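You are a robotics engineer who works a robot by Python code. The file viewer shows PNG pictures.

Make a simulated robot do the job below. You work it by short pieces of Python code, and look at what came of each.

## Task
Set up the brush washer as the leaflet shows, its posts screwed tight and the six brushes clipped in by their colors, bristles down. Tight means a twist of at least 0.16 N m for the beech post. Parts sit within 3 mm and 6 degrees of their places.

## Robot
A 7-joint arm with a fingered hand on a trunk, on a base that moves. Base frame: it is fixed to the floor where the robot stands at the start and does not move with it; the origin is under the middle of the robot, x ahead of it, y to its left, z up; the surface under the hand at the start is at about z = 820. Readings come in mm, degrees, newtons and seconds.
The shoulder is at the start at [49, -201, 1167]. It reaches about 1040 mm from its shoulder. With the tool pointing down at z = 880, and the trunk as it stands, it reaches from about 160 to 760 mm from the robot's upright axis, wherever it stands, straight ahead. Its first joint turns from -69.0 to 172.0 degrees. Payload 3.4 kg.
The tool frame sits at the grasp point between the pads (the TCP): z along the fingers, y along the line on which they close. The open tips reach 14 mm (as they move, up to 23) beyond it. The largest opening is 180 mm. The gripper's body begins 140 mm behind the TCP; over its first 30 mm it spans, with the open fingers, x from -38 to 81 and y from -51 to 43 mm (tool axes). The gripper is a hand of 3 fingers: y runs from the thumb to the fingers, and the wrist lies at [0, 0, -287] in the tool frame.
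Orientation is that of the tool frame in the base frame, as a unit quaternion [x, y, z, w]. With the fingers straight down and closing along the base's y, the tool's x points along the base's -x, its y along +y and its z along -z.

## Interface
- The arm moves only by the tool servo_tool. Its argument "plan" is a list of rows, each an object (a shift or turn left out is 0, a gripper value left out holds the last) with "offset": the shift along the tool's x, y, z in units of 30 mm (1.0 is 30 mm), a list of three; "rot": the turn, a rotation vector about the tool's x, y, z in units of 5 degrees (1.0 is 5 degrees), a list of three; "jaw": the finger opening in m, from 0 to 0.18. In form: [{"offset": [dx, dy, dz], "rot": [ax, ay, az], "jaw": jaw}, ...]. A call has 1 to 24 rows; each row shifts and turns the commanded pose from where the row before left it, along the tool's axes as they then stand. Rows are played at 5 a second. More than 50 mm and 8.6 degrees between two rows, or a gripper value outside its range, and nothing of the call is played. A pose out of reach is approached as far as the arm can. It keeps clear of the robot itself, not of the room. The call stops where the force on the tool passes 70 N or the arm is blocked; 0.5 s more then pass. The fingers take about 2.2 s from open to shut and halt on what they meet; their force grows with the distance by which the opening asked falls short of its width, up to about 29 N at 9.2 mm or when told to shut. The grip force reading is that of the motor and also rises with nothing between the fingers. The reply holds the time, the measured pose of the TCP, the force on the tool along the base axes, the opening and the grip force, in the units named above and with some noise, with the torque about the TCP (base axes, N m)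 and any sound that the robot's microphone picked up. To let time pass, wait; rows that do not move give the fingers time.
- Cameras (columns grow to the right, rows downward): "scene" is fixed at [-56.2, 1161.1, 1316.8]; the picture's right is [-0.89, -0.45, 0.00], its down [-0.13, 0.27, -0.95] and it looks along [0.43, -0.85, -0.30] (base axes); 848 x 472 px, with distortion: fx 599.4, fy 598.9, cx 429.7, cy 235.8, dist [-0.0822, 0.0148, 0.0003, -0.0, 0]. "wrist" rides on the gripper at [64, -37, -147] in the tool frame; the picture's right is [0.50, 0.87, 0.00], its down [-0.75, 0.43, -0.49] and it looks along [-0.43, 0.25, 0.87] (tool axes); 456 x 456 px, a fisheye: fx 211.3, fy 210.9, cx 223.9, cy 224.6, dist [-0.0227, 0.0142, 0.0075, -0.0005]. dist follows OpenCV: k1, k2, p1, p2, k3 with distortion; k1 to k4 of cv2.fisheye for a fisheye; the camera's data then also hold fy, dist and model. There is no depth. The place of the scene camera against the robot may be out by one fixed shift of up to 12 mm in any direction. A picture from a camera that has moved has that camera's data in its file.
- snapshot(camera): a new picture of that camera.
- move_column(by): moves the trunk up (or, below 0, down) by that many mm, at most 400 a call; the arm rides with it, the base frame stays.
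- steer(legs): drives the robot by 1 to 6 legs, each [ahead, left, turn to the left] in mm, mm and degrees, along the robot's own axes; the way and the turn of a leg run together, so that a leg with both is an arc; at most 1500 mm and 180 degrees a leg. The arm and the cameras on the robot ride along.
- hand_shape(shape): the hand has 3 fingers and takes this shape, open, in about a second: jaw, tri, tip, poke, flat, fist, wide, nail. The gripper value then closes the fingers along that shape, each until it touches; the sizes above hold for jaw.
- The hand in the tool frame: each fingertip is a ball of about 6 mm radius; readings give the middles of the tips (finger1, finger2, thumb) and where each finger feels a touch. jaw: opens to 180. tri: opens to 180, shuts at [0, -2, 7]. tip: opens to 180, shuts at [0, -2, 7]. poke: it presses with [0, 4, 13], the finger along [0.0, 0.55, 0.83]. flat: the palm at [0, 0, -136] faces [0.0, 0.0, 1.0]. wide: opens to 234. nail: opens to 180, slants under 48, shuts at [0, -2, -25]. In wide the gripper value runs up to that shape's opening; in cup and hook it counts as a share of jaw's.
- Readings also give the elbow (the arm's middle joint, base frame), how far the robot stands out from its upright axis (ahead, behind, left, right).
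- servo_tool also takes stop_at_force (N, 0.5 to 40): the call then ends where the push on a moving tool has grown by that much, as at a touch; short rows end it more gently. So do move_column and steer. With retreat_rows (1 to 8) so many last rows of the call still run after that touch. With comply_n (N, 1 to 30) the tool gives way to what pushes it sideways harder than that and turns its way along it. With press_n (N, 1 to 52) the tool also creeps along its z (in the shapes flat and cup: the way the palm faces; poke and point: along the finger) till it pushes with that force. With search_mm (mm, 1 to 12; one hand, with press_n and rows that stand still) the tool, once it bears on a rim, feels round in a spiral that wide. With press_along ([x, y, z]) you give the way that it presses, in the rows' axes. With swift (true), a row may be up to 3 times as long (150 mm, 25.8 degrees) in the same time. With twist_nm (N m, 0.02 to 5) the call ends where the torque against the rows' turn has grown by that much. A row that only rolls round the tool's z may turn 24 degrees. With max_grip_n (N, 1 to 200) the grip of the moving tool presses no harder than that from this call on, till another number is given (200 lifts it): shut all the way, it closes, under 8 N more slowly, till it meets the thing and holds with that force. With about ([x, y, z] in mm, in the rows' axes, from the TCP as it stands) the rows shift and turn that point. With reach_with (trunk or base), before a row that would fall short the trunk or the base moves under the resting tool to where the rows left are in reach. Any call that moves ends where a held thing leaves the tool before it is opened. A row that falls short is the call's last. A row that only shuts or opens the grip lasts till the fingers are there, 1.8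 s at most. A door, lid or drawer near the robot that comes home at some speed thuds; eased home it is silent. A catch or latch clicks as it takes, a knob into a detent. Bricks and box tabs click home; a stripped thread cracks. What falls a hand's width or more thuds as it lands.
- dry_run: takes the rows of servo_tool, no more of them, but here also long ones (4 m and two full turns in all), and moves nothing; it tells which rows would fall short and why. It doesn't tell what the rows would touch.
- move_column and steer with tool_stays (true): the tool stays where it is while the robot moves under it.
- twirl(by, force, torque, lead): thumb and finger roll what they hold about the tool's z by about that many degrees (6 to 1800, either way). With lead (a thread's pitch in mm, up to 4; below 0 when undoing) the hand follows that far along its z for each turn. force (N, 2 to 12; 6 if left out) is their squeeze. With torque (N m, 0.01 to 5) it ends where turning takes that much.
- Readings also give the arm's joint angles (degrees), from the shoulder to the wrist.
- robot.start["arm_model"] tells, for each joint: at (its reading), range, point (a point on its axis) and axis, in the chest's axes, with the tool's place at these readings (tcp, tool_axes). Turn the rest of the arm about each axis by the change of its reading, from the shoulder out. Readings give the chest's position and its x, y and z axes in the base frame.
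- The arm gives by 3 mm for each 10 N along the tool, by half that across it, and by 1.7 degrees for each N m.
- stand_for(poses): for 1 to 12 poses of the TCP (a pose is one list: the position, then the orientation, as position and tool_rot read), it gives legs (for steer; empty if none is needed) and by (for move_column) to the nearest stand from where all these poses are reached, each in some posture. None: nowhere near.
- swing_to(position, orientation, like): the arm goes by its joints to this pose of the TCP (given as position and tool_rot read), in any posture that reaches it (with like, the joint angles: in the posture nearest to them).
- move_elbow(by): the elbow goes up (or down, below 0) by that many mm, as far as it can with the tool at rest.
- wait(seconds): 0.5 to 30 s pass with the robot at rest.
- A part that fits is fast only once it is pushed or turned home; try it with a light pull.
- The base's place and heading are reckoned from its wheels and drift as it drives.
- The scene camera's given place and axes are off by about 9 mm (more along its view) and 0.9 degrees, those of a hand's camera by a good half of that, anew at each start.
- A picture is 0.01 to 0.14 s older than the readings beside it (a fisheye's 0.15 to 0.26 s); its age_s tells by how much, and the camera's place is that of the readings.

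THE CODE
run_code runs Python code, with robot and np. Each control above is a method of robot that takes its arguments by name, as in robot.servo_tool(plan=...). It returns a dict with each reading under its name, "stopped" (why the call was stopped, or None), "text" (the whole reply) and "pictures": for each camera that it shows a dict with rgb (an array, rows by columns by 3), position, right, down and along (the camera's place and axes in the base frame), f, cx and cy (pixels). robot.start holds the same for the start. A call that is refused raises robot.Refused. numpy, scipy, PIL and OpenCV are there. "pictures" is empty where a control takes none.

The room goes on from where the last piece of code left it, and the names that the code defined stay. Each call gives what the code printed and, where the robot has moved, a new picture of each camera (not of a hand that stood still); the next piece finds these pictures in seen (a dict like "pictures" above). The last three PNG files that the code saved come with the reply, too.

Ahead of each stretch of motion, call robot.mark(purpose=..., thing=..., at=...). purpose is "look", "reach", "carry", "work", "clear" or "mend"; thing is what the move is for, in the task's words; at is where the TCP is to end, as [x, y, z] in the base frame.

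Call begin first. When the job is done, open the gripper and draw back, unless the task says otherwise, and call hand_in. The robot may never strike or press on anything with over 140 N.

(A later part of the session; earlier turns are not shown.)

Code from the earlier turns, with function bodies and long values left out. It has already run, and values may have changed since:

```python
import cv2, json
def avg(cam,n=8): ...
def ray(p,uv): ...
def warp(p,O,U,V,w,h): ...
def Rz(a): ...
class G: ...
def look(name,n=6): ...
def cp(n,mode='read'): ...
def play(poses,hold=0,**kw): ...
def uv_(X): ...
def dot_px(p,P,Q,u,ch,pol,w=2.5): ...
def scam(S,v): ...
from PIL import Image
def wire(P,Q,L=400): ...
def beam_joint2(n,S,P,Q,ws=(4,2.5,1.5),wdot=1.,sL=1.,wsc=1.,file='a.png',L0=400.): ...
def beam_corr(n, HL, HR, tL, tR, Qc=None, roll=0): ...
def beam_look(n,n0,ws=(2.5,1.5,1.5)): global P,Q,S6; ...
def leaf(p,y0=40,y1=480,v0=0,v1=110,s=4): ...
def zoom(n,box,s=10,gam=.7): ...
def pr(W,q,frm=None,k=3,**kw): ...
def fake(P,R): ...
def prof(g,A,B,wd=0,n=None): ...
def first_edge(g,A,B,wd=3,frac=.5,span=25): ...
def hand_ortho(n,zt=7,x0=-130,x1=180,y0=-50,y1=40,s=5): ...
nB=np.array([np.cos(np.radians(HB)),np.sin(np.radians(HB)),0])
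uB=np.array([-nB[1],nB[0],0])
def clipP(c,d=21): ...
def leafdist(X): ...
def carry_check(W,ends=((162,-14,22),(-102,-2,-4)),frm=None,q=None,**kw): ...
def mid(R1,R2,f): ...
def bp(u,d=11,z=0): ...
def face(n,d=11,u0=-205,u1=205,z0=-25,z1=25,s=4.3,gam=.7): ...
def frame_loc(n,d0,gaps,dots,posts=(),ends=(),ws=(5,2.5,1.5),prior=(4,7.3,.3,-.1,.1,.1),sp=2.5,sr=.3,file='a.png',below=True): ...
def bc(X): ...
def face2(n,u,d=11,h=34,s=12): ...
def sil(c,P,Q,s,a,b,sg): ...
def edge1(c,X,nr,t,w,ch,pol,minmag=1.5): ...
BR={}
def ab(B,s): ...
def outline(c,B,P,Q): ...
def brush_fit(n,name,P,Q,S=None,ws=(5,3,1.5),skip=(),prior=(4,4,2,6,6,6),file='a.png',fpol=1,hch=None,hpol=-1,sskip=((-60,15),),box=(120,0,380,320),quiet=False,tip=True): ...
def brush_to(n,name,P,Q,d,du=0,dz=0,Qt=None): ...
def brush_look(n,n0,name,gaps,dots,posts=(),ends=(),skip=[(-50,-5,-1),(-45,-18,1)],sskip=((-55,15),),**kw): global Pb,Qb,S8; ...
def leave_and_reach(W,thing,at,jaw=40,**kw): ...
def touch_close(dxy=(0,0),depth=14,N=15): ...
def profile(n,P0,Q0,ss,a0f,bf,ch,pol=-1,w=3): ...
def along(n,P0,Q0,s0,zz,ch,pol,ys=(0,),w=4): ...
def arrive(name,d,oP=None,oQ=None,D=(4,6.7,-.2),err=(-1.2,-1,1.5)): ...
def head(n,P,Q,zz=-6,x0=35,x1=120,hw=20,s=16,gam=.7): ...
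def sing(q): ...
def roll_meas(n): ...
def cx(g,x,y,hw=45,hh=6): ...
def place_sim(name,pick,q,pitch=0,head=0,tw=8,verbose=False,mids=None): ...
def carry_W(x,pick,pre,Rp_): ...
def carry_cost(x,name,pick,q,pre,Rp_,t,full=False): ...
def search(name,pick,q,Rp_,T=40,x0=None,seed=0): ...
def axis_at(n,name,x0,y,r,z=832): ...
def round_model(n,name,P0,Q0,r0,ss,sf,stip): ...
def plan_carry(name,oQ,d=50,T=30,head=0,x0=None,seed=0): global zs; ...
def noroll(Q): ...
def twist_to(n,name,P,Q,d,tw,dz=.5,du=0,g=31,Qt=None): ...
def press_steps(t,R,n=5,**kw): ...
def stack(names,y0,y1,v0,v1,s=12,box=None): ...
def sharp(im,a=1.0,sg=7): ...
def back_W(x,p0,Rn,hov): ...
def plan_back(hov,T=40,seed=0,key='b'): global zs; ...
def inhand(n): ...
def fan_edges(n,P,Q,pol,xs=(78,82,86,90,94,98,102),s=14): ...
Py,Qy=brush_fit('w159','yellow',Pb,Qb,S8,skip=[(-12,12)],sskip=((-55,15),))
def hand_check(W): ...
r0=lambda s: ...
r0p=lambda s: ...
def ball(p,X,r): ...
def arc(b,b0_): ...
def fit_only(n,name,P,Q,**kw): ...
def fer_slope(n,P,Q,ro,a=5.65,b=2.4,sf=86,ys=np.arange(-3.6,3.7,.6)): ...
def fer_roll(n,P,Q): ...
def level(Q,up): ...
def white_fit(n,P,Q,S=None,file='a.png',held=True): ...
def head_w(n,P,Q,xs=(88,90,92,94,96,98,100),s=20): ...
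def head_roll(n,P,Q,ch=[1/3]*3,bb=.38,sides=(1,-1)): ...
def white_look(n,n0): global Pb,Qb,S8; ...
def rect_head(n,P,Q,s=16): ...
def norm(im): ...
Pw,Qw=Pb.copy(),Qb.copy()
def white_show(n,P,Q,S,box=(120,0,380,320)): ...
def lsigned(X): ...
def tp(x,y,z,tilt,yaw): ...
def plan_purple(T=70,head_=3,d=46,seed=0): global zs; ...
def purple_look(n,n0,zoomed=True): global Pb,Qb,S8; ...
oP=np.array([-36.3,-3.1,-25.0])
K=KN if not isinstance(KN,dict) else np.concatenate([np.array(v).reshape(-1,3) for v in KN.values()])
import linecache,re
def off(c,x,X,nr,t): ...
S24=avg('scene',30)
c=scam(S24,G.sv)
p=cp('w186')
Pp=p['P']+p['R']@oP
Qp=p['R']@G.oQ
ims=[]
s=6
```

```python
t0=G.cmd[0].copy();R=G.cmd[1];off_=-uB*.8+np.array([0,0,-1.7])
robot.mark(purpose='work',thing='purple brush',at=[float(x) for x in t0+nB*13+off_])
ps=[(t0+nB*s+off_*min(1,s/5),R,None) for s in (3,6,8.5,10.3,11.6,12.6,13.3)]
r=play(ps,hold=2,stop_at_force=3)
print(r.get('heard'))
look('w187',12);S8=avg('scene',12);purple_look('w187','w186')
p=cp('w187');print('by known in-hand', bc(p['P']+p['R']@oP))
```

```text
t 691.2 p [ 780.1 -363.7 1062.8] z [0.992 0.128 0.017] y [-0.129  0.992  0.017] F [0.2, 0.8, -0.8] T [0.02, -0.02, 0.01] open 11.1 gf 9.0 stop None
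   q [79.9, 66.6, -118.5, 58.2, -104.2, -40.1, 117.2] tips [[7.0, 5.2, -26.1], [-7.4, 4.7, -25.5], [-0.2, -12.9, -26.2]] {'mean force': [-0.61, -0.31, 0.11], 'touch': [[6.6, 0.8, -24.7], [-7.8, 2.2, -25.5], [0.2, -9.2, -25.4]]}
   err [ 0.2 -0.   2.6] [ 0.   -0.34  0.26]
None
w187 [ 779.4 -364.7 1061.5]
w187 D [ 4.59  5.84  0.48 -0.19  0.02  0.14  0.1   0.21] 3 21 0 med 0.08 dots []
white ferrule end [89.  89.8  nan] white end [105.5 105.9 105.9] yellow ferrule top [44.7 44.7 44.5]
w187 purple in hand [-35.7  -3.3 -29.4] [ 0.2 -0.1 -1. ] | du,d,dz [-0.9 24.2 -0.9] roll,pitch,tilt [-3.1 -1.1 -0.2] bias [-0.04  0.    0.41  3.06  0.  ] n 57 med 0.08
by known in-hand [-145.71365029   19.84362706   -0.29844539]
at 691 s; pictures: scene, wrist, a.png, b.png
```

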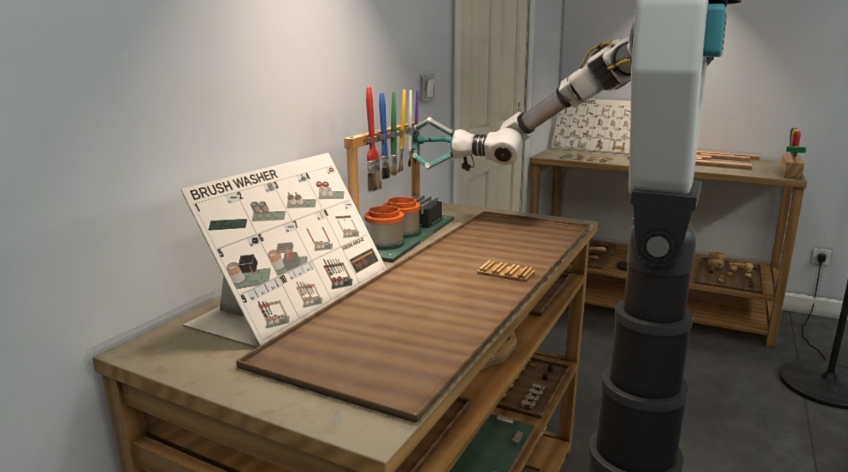

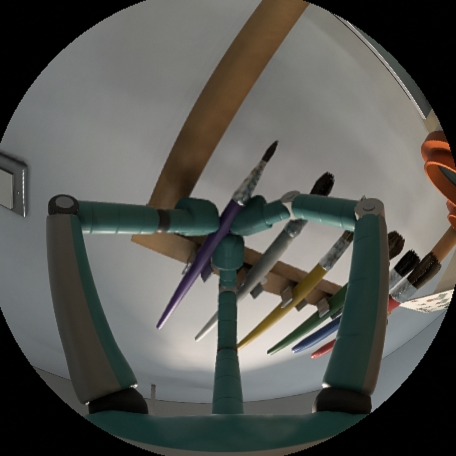

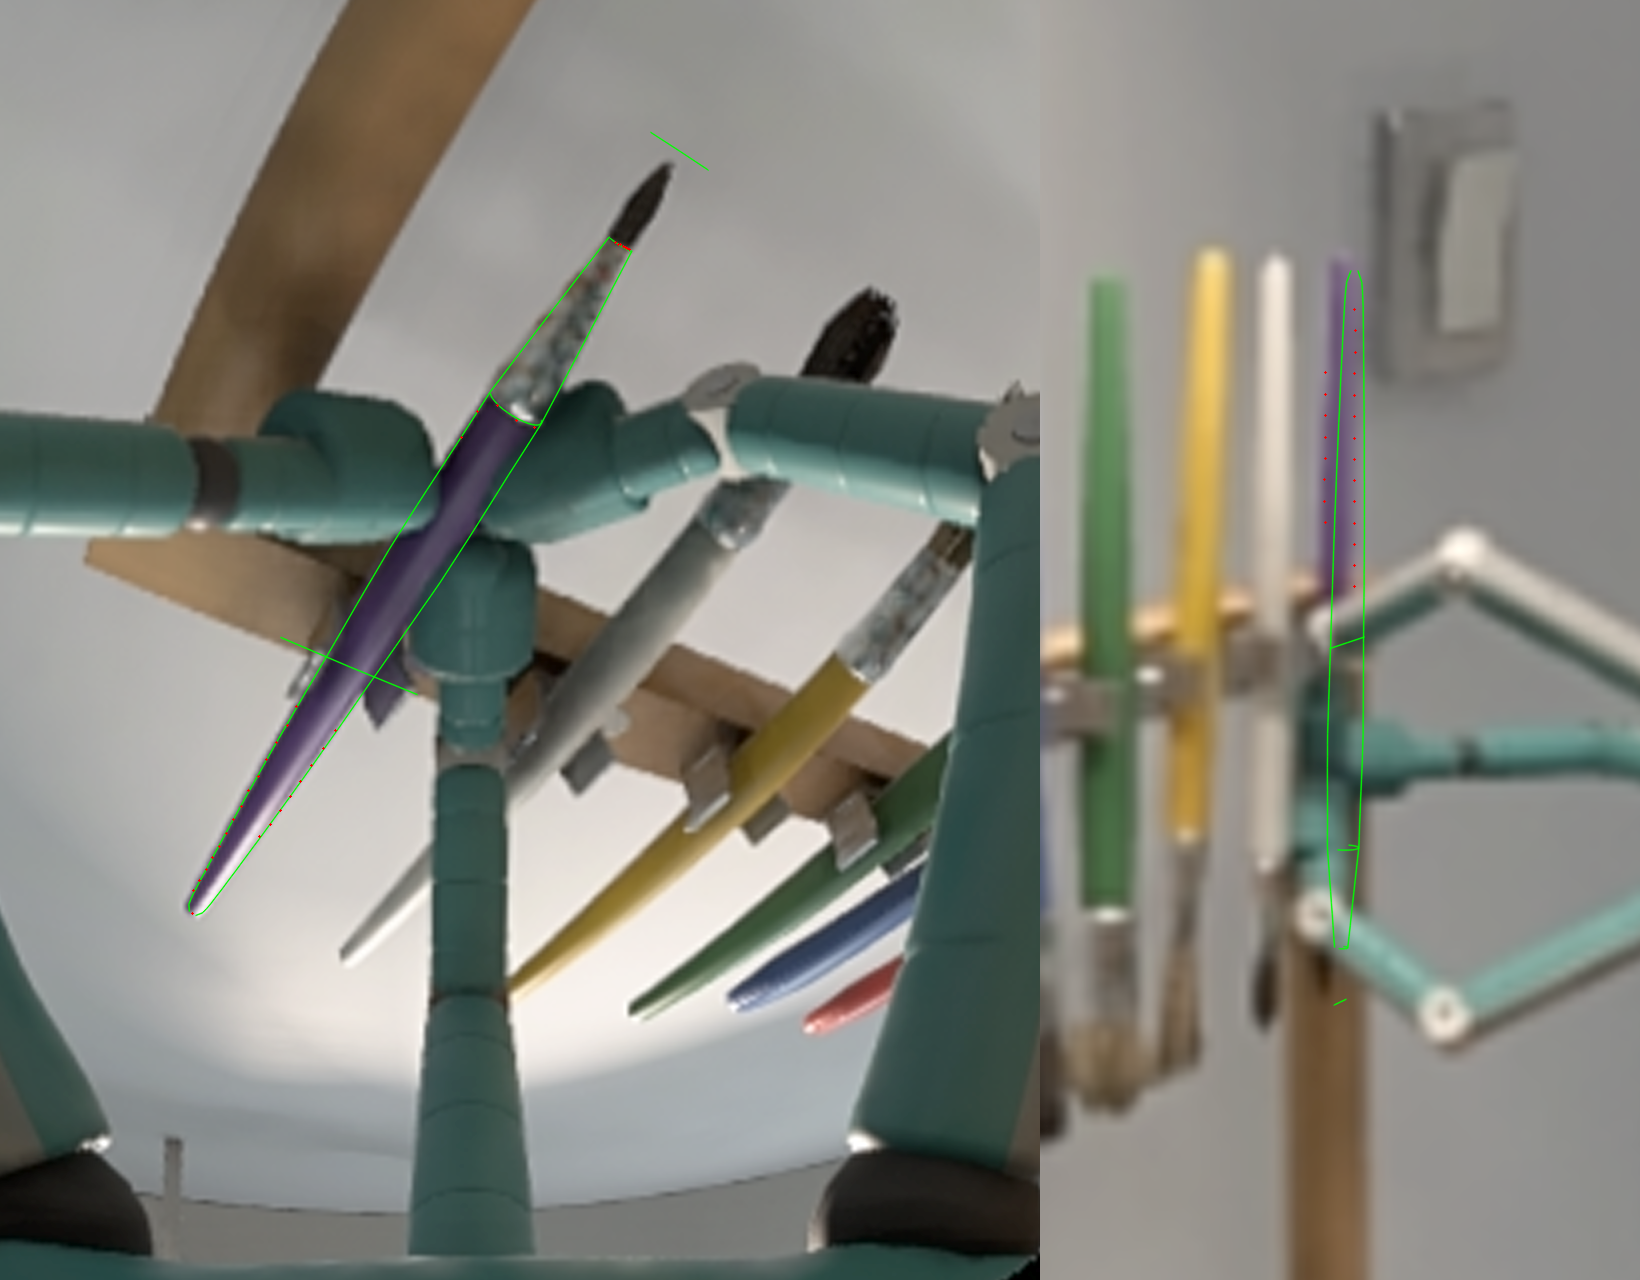

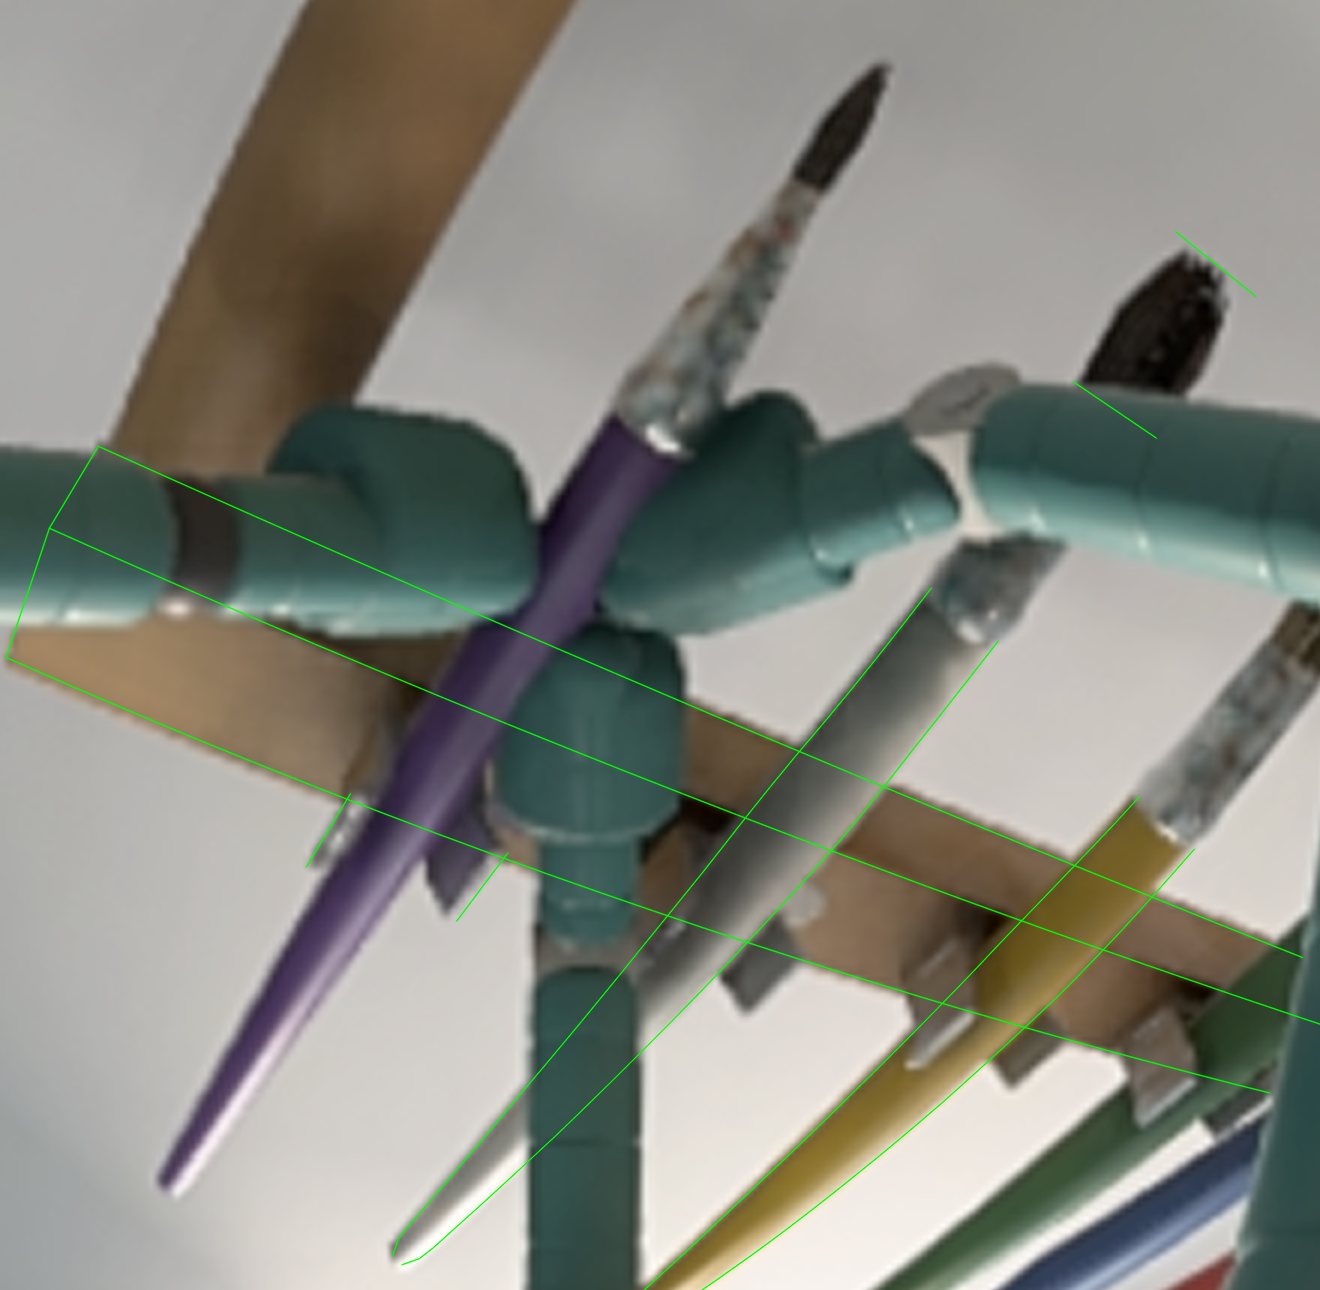

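```python
t0=G.cmd[0].copy();R=G.cmd[1];off_=np.array([0,0,-.7])+uB*.2
robot.mark(purpose='work',thing='purple brush',at=[float(x) for x in t0+nB*2+off_])
ps=[(t0+nB*s+off_*min(1,s/1.4),R,None) for s in (.7,1.4,2.0)]
r=play(ps,hold=2,stop_at_force=3)
print(r.get('heard'))
look('w188',12);S8=avg('scene',12);purple_look('w188','w187')
p=cp('w188');print('by known in-hand', bc(p['P']+p['R']@oP))
```

```text
t 692.5 p [ 781.9 -364.  1060.4] z [0.992 0.125 0.017] y [-0.126  0.992  0.017] F [-0.8, 0.1, 0.3] T [-0.02, 0.0, -0.02] open 11.2 gf 8.7 stop None
   q [79.6, 66.0, -118.5, 57.5, -104.1, -40.3, 117.4] tips [[7.0, 5.2, -26.1], [-6.5, 4.5, -27.1], [-0.2, -12.9, -26.2]] {'mean force': [-0.7, -0.52, 0.56], 'touch': [[6.9, 0.7, -26.0], [-7.2, 2.5, -26.8], [-0.9, -8.7, -26.5]]}
   err [ 0.  -0.6  0.9] [ 0.   -0.34  0.1 ]
None
w188 [ 781.7 -363.8 1061.1]
w188 D [ 4.62  5.94  0.56 -0.15  0.02  0.15  0.1   0.25] 4 21 0 med 0.08 dots []
white ferrule end [nan nan nan] white end [105.5 105.7 105.8] yellow ferrule top [44.3 44.3 44.1]
w188 purple in hand [-36.   -3.  -30.6] [ 0.2 -3.6 -0.7] | du,d,dz [-0.4 23.3 -2.1] roll,pitch,tilt [-3.1 -4.6  0.2] bias [ 0.04 -0.    0.82  1.9   0.  ] n 62 med 0.13
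by known in-hand [-145.48865382   17.75717939   -1.65431567]
at 692 s; pictures: scene, wrist, a.png, b.png
```

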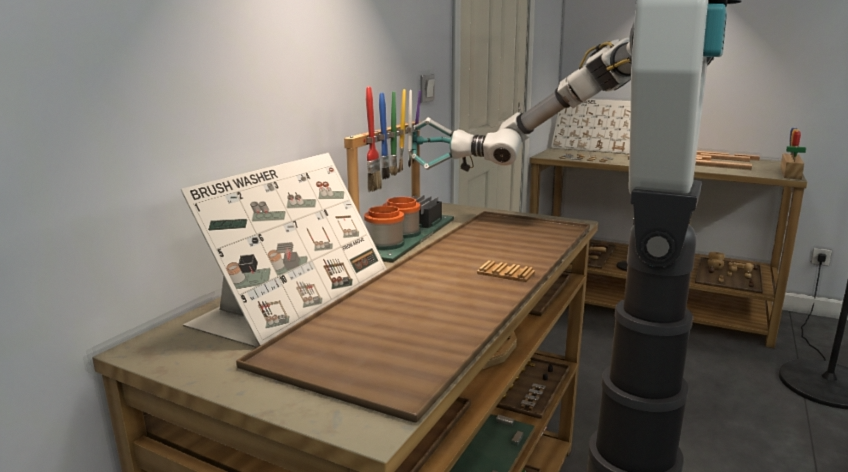

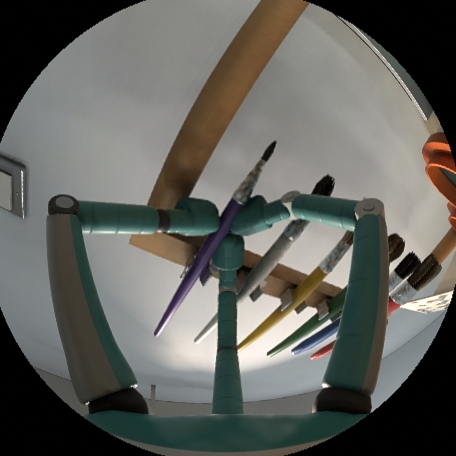

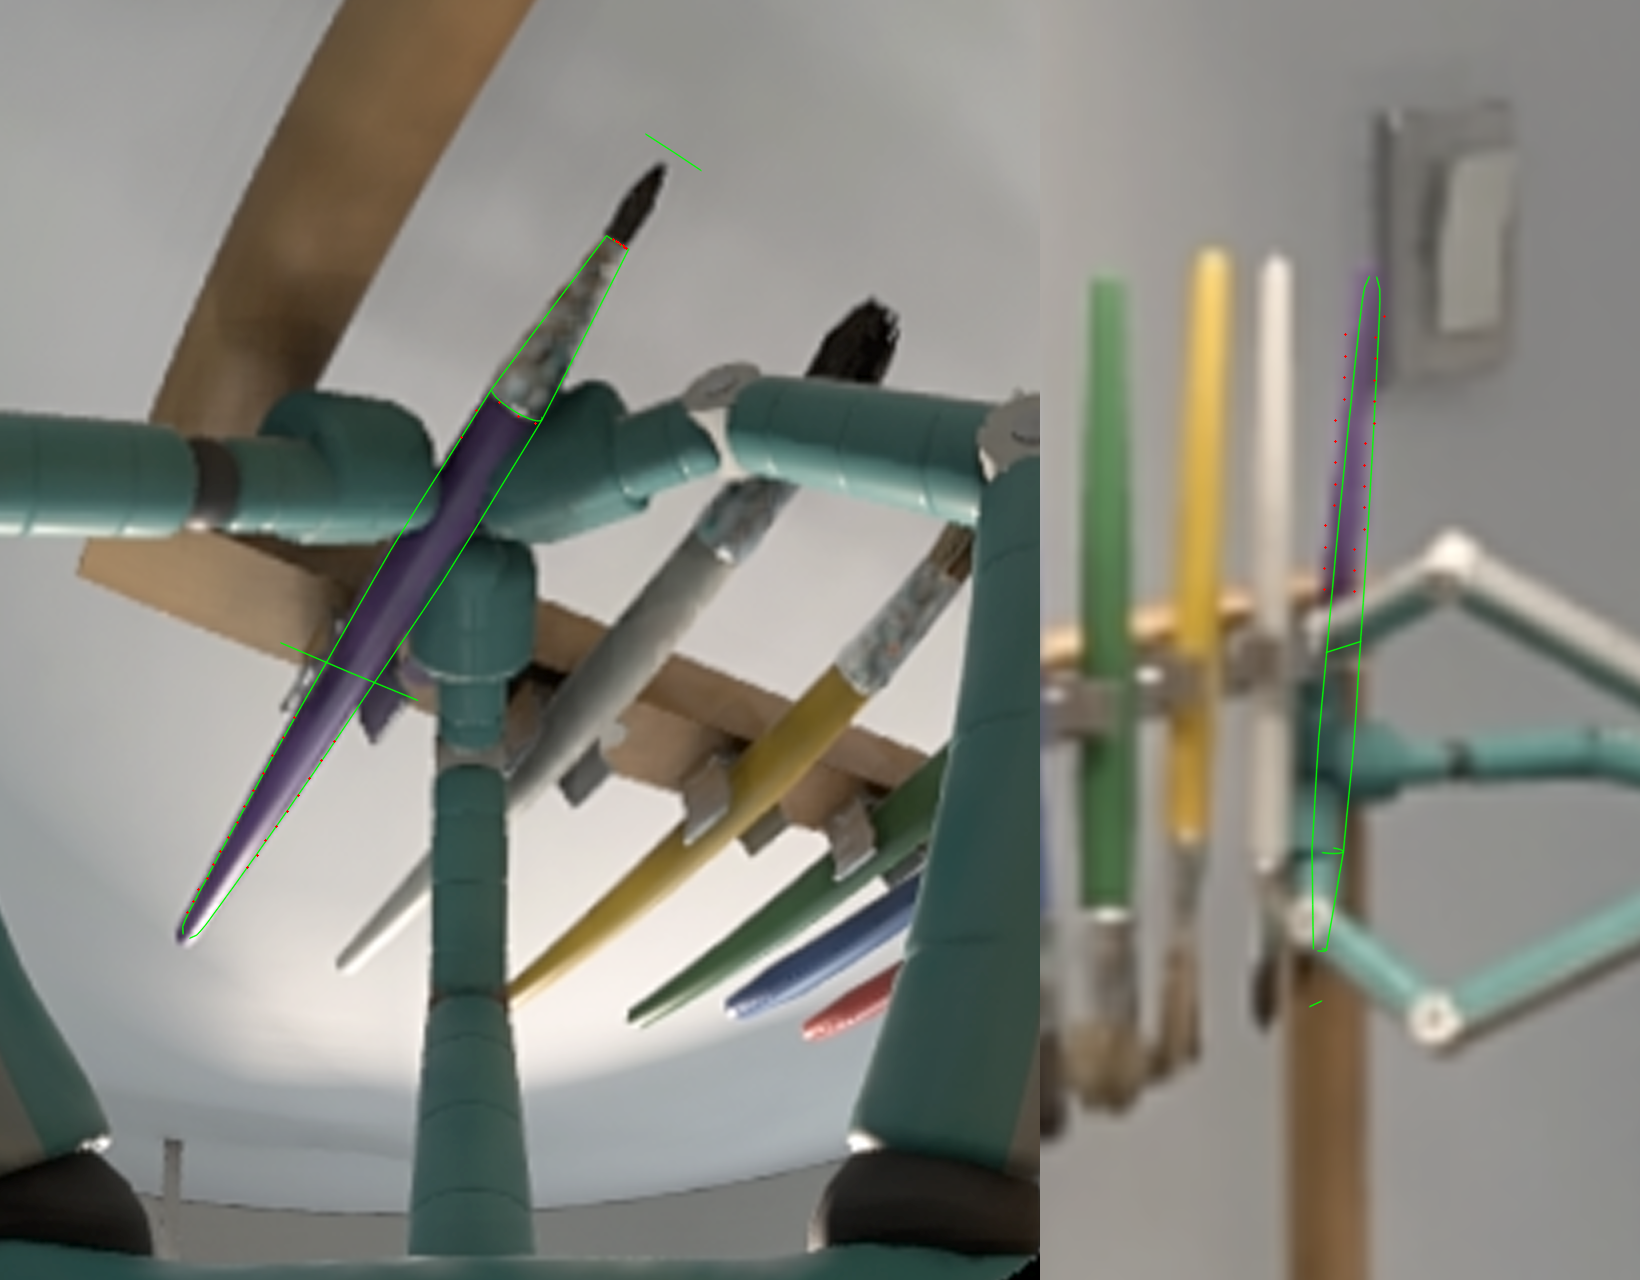

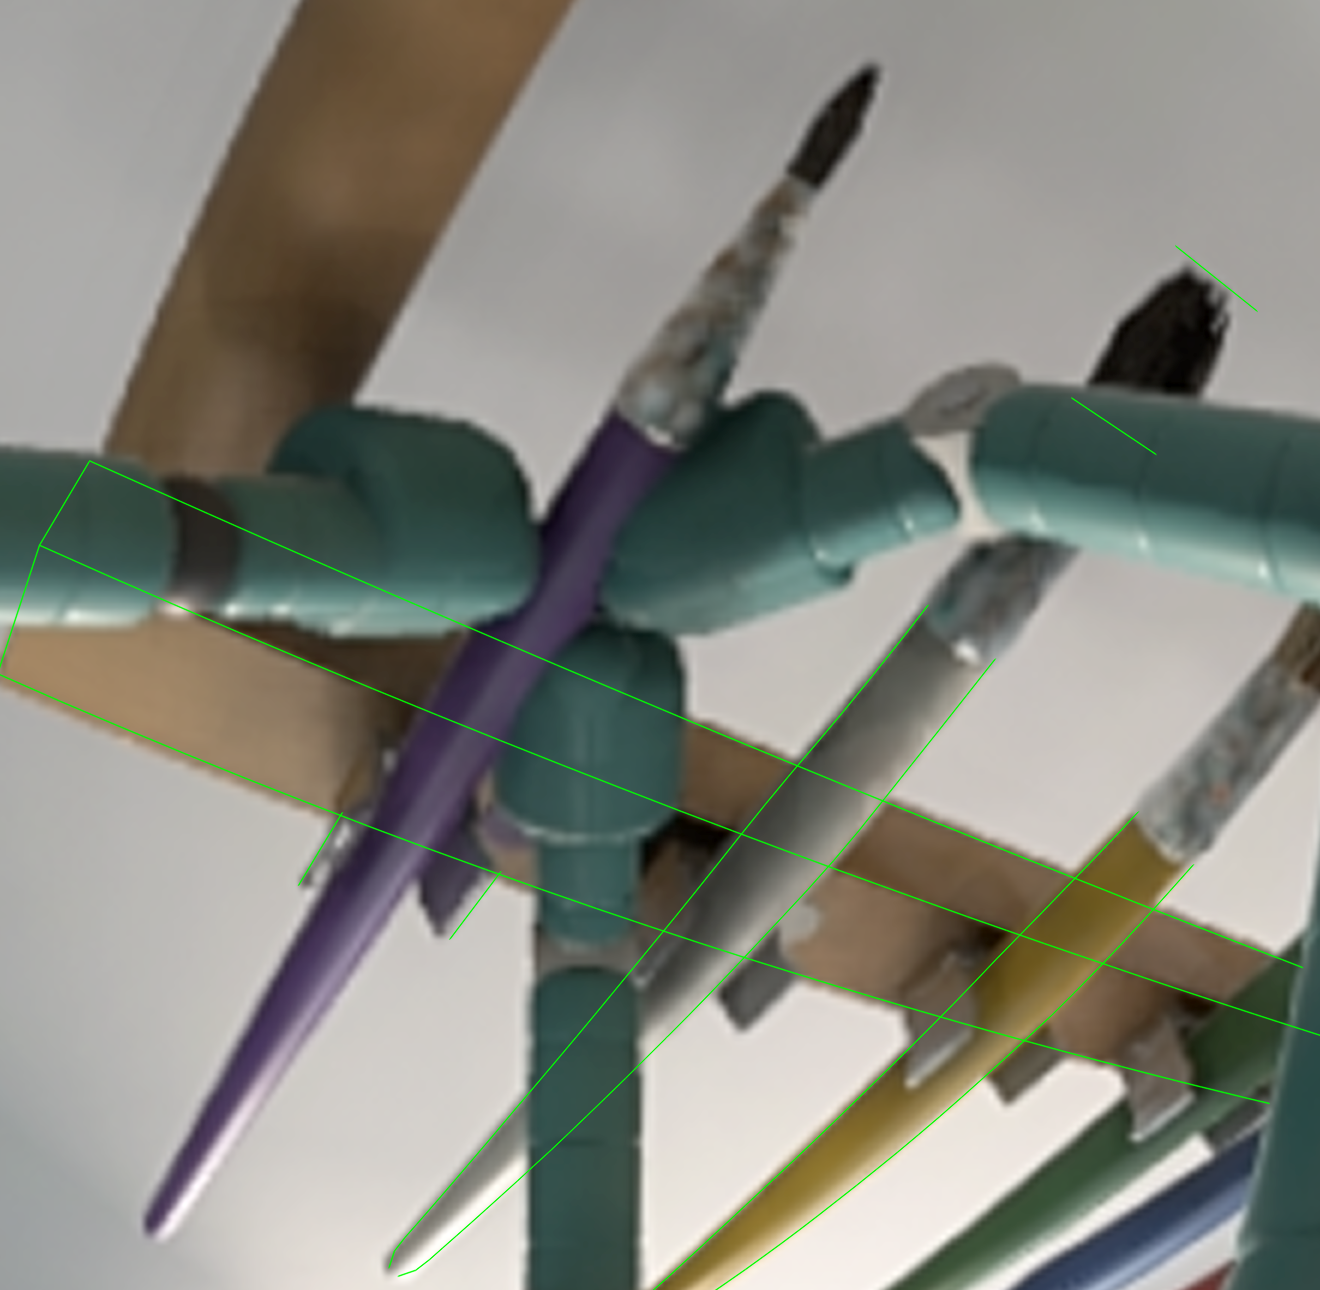

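```python
print([k for k in vars(G) if not k.startswith('__')])
out=''
for k,v in list(linecache.cache.items()):
    if k.startswith('code') and len(v)>2 and 205<int(re.sub(r'\D','',k) or 0)<314:
        L=[l.rstrip()[:230] for l in v[2] if re.search(r"robot\.mark|=play\(|=go\(|twist_to\(|brush_to\(|max_grip|^ps=|^#",l) and not l.startswith('def')]
        if any("'work'" in l or 'max_grip' in l or "'mend'" in l for l in L): out+='== '+k+'\n'+'\n'.join(L)+'\n'
print(len(out));print(out[:14000])
```

```text
['last', 'jaw', 'pics', 'he', 'ht', 'hR', 'cal', 'D', 'cmd', 'dm', 'ht_prior', 'sP', 'sQ', 'pm', 'hB', 'hd', 'psi', 'D0', 'bQ0', 'bP', 'bQ', 'pts', 'lns', 'sv', 'sb', 'K', 'oP', 'oQ', 'fin']
4898
== code208
r=robot.servo_tool(plan=[{'jaw':0.,'offset':[0,0,-.02]},{},{},{}],max_grip_n=15);show(r);G.cmd=(G.cmd[0]+[0,0,.6],G.cmd[1])
== code217
robot.mark(purpose='work',thing='red brush',at=[float(x) for x in G.cmd[0]+nB*17])
r=go([(G.cmd[0]+nB*16+uB*.2,G.cmd[1])],step=2,ease=False,hold=3,stop_at_force=5)
== code223
    r=go([(G.cmd[0]+[dxy[0],dxy[1],-depth],G.cmd[1])],step=2,ease=False,stop_at_force=2.5)
    t=G.cmd[0]+[0,0,.7];r=play([(t,G.cmd[1],0.)],hold=5,max_grip_n=N);return True
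== code229
t,R=brush_to('w127','blue',Pb,Qb,30,dz=.6,Qt=QT@Ry(-1)@Rz(-.5));print(t-G.cmd[0])
robot.mark(purpose='work',thing='blue brush',at=[float(x) for x in t+nB*10])
r=go([(t,R),(t+nB*10,R)],step=2.2,astep=1,blend=0,ease=False,hold=2,stop_at_force=5)
== code246
t,R=brush_to('w134','green',Pb,Qb,36,dz=1.5,Qt=noroll(Qb)@Ry(-1));print(t-G.cmd[0])
robot.mark(purpose='work',thing='green brush',at=[float(x) for x in t+nB*14])
r=play(poses,hold=2,stop_at_force=3)
== code258
robot.mark(purpose='work',thing='green brush',at=[float(x) for x in t])
r=play(path(*G.cmd,[(t,R)],step=100,astep=100,ease=False,nmin=3),hold=2,stop_at_force=3.5)
== code259
robot.mark(purpose='work',thing='green brush',at=[float(x) for x in t])
r=play(path(*G.cmd,[(t,R)],step=100,astep=100,ease=False,nmin=6),hold=2,stop_at_force=4.5)
== code260
robot.mark(purpose='mend',thing='green brush',at=[float(x) for x in t])
== code261
robot.mark(purpose='mend',thing='green brush',at=[float(x) for x in t])
r=play(path(*G.cmd,[(t,R)],step=100,astep=100,ease=False,nmin=5),hold=2,stop_at_force=5)
== code262
robot.mark(purpose='mend',thing='green brush',at=[float(x) for x in G.cmd[0]+[0,0,2.5]])
    r=play([(t,R,None)],hold=0,stop_at_force=4)
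== code263
robot.mark(purpose='mend',thing='green brush',at=[float(x) for x in G.cmd[0]+nB*3])
    r=play([(t,R,None)],hold=0,stop_at_force=4)
== code265
robot.mark(purpose='mend',thing='green brush',at=[float(x) for x in t])
r=play(path(*G.cmd,[(t,R)],step=100,astep=100,ease=False,nmin=3),hold=3,stop_at_force=5)
== code266
robot.mark(purpose='mend',thing='green brush',at=[float(x) for x in t0+nB*3])
r=play(path(*G.cmd,[(t0-nB*17+uB*.2,R)],step=5,ease=True),hold=0,stop_at_force=5)
== code267
robot.mark(purpose='mend',thing='green brush',at=[float(x) for x in t0+nB*20])
ps=[(t0+nB*s+off_,R,None) for s in (3,7,10.5,13,15,16.5,18,19,20)]
r=play(ps,hold=1,stop_at_force=5)
== code272
robot.mark(purpose='reach',thing='yellow brush',at=[550.2,153.5,840.5])
ps=[(t-[0,0,dz],Rg,None) for dz in(3,7,10.5,13,15,17,19,21,23,25)]
r=play(ps,stop_at_force=2.5)
    r=play([(G.cmd[0]+[0,0,.6],G.cmd[1],0.)],hold=5,max_grip_n=15)
== code279
t,R=twist_to('w156','yellow',Pb,Qb,32,3.0,dz=.4,du=0)
    robot.mark(purpose='mend',thing='yellow brush',at=[float(x) for x in t])
    r=go([(t,R)],step=10,astep=4.5,hold=2,stop_at_force=3)
== code280
robot.mark(purpose='work',thing='yellow brush',at=[float(x) for x in t0+nB*11.5])
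ps=[(t0+nB*s+off_*min(1,s/6),R,None) for s in (3,6,8,9.5,10.6,11.5)]
r=play(ps,hold=2,stop_at_force=4)
== code289
robot.mark(purpose='reach',thing='white brush',at=[541.5,397,839.5])
r=play([(t,Rg,None),(t+[0,0,-.4],Rg,0.)],hold=5,max_grip_n=10)
== code292
robot.mark(purpose='mend',thing='white brush',at=[540,397,850])
r=go([(G.cmd[0]+[-3,0,20],Rg),(t,Rg)],step=25)
r=go([(np.array([537,397,872.]),Rg)],jaw=26,jspan=(0,.3),step=8,hold=4)
== code295
robot.mark(purpose='mend',thing='white brush',at=[539,329,810])
r=go([(t,Rg)],jaw=22,step=25,hold=2)
== code297
robot.mark(purpose='mend',thing='white brush',at=[531,343.5,816.5])
ps=[(b0+v,Rw,None) for v in([0,3,4.5],[-1,8,10],[-4.5,13,13],[-6,14.5,12.5],[-6,14.5,11.3],[-6,14.5,10.2],[-6,14.5,9.2],[-6,14.5,8.2],[-6,14.5,7.2],[-6,14.5,6.2])]
r=play(ps,stop_at_force=1.8)
== code298
ps=[(b1+arc(b,40)+[0,0,.3],Rw,None) for b in np.linspace(40,-18,11)[1:]]
robot.mark(purpose='mend',thing='white brush',at=[float(x) for x in ps[-1][0]])
r=play(ps,hold=1,press_n=2)
== code299
robot.mark(purpose='mend',thing='white brush',at=[float(x) for x in b1+ey*10+[0,0,2.5]])
ps=[(b1+ey*s+[0,2*min(s/10,1),z],mid(G.cmd[1],Rw,min(1,s/10)),None) for s,z in((.5,3.5),(5,5.5),(10,5.5),(10,4.5),(10,3.5),(10,2.5),(10,1.5),(10,.5),(10,-.5))]
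r=play(ps,stop_at_force=1.8)
== code300
ps=[(b1+arc(b,-3),Rw,None) for b in np.linspace(-3,19,6)[1:]]
robot.mark(purpose='mend',thing='white brush',at=[float(x) for x in ps[-1][0]])
r=play(ps,hold=2,press_n=2)
== code301
robot.mark(purpose='mend',thing='white brush',at=[float(x) for x in b1+ey*-1.5])
ps=[(b1+ey*s+[0,0,z],Rw,None) for s,z in((.5,3),(4.5,4),(7.8,3.6),(7.8,2.6),(7.8,1.6),(7.8,.6),(7.8,-.4),(7.8,-1.4),(7.8,-2.4))]
r=play(ps,stop_at_force=1.8)
== code302
ps=[(b1+arc(b,-20),Rw,None) for b in np.linspace(-20,1.5,6)[1:]]
robot.mark(purpose='mend',thing='white brush',at=[float(x) for x in ps[-1][0]])
r=play(ps,hold=2,press_n=2)
== code304
r=play([(t,Rw,0.)],hold=6,max_grip_n=9)
at 692 s; pictures: none, as the robot has not moved
```

```python
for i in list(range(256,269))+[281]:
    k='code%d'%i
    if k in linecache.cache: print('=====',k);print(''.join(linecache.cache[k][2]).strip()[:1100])
print({k:{a:(b if a in('L','fer') else None) for a,b in v.items() if a in('L','fer')} for k,v in BR.items()})
for k,v in BR.items(): print(k,v['s'],v['a'])
```

```text
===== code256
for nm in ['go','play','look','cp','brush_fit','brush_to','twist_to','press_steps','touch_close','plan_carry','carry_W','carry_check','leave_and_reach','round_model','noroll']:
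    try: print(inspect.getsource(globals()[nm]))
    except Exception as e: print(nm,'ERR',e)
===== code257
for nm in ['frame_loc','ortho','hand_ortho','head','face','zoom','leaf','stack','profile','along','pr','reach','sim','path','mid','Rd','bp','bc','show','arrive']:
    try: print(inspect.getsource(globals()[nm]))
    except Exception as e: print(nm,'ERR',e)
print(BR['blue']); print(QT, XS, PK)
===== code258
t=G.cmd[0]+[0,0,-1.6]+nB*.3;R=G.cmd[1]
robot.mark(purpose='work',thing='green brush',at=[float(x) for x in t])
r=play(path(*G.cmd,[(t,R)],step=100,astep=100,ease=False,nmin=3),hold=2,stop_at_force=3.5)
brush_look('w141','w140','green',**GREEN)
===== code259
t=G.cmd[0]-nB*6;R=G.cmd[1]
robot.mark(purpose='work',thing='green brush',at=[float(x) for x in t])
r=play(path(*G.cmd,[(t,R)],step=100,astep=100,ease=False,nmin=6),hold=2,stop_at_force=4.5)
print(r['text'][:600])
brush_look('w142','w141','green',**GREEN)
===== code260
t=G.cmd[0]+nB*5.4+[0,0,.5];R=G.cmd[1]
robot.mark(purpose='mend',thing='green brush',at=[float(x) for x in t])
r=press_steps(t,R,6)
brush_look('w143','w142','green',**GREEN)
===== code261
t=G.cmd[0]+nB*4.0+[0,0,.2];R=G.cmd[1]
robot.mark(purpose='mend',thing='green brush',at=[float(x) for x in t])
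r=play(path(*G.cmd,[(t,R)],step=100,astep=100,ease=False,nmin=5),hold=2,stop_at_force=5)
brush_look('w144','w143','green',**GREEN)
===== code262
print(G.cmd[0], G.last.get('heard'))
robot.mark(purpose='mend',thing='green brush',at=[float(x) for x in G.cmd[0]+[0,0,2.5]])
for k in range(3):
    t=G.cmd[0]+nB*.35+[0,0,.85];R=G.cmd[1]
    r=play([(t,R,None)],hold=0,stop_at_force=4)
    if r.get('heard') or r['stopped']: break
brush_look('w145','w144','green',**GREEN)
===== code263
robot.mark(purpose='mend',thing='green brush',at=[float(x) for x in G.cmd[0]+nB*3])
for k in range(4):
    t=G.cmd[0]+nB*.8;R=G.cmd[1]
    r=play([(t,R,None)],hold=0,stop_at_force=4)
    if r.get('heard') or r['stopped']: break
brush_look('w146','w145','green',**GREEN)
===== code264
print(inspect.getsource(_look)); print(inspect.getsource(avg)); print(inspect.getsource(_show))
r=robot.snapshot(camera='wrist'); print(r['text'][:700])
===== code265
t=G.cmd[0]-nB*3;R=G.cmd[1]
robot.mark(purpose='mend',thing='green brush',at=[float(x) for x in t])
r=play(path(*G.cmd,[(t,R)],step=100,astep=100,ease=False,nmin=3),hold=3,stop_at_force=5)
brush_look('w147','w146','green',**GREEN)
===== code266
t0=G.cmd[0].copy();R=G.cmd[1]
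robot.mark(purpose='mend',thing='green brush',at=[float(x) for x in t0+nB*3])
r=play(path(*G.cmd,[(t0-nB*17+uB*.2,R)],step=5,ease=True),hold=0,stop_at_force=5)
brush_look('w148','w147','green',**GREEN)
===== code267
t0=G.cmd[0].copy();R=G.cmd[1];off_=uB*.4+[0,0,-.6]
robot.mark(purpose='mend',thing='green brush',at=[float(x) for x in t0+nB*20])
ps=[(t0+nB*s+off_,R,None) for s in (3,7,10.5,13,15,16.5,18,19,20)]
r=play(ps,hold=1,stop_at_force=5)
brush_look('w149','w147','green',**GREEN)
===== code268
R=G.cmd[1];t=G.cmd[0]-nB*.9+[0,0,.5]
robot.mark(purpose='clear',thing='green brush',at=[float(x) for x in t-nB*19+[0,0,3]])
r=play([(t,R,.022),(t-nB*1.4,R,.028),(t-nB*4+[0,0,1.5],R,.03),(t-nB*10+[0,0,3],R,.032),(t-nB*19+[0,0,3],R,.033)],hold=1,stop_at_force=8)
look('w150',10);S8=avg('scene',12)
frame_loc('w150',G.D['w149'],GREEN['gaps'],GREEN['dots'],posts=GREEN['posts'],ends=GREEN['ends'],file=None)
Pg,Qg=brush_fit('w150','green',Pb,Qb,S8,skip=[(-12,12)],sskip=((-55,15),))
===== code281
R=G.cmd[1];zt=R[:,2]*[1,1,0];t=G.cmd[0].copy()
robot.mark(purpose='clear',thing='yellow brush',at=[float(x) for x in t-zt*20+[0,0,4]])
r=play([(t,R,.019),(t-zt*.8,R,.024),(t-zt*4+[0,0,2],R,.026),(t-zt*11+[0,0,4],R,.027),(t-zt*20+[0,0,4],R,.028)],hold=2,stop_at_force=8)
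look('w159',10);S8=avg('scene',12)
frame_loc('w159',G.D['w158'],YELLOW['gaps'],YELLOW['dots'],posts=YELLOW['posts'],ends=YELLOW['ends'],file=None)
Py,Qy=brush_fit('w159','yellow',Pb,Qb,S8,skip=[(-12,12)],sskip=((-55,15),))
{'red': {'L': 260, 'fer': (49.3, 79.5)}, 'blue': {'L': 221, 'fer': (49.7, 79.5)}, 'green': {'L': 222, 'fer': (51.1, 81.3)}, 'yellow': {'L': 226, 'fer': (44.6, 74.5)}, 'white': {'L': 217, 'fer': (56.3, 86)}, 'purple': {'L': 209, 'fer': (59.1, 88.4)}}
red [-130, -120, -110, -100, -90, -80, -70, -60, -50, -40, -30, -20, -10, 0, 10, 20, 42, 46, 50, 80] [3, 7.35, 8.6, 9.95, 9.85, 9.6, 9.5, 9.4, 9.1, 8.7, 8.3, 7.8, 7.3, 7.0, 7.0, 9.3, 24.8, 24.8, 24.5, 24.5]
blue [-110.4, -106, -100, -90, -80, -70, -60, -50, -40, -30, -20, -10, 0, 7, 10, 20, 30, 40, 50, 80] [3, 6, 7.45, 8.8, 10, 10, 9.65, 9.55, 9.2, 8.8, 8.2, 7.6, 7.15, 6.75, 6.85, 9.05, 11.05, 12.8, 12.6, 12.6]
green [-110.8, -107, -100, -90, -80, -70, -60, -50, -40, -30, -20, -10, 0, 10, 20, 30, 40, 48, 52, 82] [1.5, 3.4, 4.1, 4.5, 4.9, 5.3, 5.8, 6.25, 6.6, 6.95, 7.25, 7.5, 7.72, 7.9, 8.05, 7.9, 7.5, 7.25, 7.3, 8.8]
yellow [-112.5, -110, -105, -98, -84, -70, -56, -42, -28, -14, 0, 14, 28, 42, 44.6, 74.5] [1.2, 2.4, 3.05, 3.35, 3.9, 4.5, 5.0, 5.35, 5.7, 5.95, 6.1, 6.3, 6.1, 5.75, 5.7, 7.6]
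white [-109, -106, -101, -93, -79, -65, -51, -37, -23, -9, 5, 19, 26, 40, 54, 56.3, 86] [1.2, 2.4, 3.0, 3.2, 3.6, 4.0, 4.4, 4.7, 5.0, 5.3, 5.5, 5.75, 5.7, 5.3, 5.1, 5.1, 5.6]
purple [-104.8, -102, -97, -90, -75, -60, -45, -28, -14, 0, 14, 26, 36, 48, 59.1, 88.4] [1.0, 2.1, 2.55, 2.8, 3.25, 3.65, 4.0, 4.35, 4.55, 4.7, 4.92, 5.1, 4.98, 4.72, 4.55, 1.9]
at 692 s; pictures: none, as the robot has not moved
```

```python
for k,v in list(linecache.cache.items()):
    if k.startswith('code') and len(v)>2:
        s_=''.join(v[2])
        if 'def brush_fit' in s_ and 'linecache' not in s_: last_bf=(k,s_)
m=re.search(r'^def brush_fit\(.*?(?=^\S)',last_bf[1]+'\nX',re.M|re.S);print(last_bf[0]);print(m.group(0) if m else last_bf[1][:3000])
B=BR['purple'];B0=dict(B)
B['s']=[x*107/104.8 if x<0 else x for x in B0['s']];B['L']=214
for n,S in(('w186',None),('w187',None),('w188',S8)):
    p=cp(n)
    try:
        Pb,Qb=brush_fit(n,'purple',p['P']+p['R']@[-36.3,-3.1,-26.],p['R']@(G.oQ if n=='w188' else Rz(-.8)),S,skip=[(10,48,-1),(-10,58,1)],sskip=((-15,80),),box=(110,100,370,420))
    except Exception as e: print(n,'ERR',e)
    if n=='w186': oQ188=None
```

```text
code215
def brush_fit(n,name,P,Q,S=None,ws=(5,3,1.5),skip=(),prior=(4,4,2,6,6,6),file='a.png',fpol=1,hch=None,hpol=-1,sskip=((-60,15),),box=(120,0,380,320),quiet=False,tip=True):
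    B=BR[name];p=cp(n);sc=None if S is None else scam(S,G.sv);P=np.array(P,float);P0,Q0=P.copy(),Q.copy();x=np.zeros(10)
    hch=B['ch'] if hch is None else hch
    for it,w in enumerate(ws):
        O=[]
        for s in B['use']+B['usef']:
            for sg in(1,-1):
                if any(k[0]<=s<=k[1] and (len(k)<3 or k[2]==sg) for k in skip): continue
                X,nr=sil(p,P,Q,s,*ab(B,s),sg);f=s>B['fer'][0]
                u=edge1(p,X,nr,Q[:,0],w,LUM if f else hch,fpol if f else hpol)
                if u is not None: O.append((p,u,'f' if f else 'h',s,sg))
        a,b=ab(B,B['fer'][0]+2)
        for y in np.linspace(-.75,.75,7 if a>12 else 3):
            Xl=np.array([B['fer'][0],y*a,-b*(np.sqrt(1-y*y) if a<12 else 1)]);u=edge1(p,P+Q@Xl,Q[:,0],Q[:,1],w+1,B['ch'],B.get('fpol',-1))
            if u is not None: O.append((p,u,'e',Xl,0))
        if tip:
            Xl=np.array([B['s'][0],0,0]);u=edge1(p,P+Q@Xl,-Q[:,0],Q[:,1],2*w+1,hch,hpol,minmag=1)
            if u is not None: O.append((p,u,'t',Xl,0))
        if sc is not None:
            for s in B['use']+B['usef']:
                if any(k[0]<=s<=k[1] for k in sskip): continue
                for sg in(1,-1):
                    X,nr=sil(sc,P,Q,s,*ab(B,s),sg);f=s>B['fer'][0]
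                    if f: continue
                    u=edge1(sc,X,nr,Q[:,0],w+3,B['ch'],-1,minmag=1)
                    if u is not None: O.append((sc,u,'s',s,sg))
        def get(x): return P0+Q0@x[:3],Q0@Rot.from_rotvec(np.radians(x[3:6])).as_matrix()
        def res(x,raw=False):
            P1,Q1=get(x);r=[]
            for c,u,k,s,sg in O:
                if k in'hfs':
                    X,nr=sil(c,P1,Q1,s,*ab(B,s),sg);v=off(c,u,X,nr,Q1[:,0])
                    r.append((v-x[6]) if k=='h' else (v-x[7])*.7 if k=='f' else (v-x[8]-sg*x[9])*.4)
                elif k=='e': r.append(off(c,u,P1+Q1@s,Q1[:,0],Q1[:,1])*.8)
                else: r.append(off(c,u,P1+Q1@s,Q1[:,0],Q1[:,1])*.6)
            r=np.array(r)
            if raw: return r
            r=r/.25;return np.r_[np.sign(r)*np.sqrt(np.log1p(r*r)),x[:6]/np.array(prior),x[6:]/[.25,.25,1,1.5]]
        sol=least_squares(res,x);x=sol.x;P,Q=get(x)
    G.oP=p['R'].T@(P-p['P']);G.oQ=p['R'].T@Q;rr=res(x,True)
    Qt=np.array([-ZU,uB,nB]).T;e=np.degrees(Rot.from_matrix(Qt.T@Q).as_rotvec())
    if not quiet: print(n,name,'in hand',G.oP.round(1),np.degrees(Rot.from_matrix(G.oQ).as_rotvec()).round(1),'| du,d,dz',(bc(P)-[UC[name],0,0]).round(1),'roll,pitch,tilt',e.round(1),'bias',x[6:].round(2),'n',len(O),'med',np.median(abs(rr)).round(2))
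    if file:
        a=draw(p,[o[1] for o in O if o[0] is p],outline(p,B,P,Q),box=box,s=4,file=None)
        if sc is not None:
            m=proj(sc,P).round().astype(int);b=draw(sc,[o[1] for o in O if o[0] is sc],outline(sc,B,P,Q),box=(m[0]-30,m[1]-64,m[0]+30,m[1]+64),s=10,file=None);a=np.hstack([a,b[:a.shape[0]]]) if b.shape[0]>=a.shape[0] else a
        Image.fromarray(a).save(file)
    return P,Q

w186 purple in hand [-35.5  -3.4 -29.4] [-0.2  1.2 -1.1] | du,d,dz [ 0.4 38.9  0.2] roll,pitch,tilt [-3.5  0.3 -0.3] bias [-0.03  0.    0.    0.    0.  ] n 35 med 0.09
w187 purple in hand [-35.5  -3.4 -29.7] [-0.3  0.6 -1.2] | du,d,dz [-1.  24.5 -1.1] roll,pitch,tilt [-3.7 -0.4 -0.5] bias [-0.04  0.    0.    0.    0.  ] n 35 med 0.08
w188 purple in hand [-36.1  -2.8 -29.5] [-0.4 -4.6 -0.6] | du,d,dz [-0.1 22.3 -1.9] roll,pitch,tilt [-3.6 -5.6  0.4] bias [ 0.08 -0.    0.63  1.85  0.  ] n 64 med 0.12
at 692 s; pictures: a.png
```

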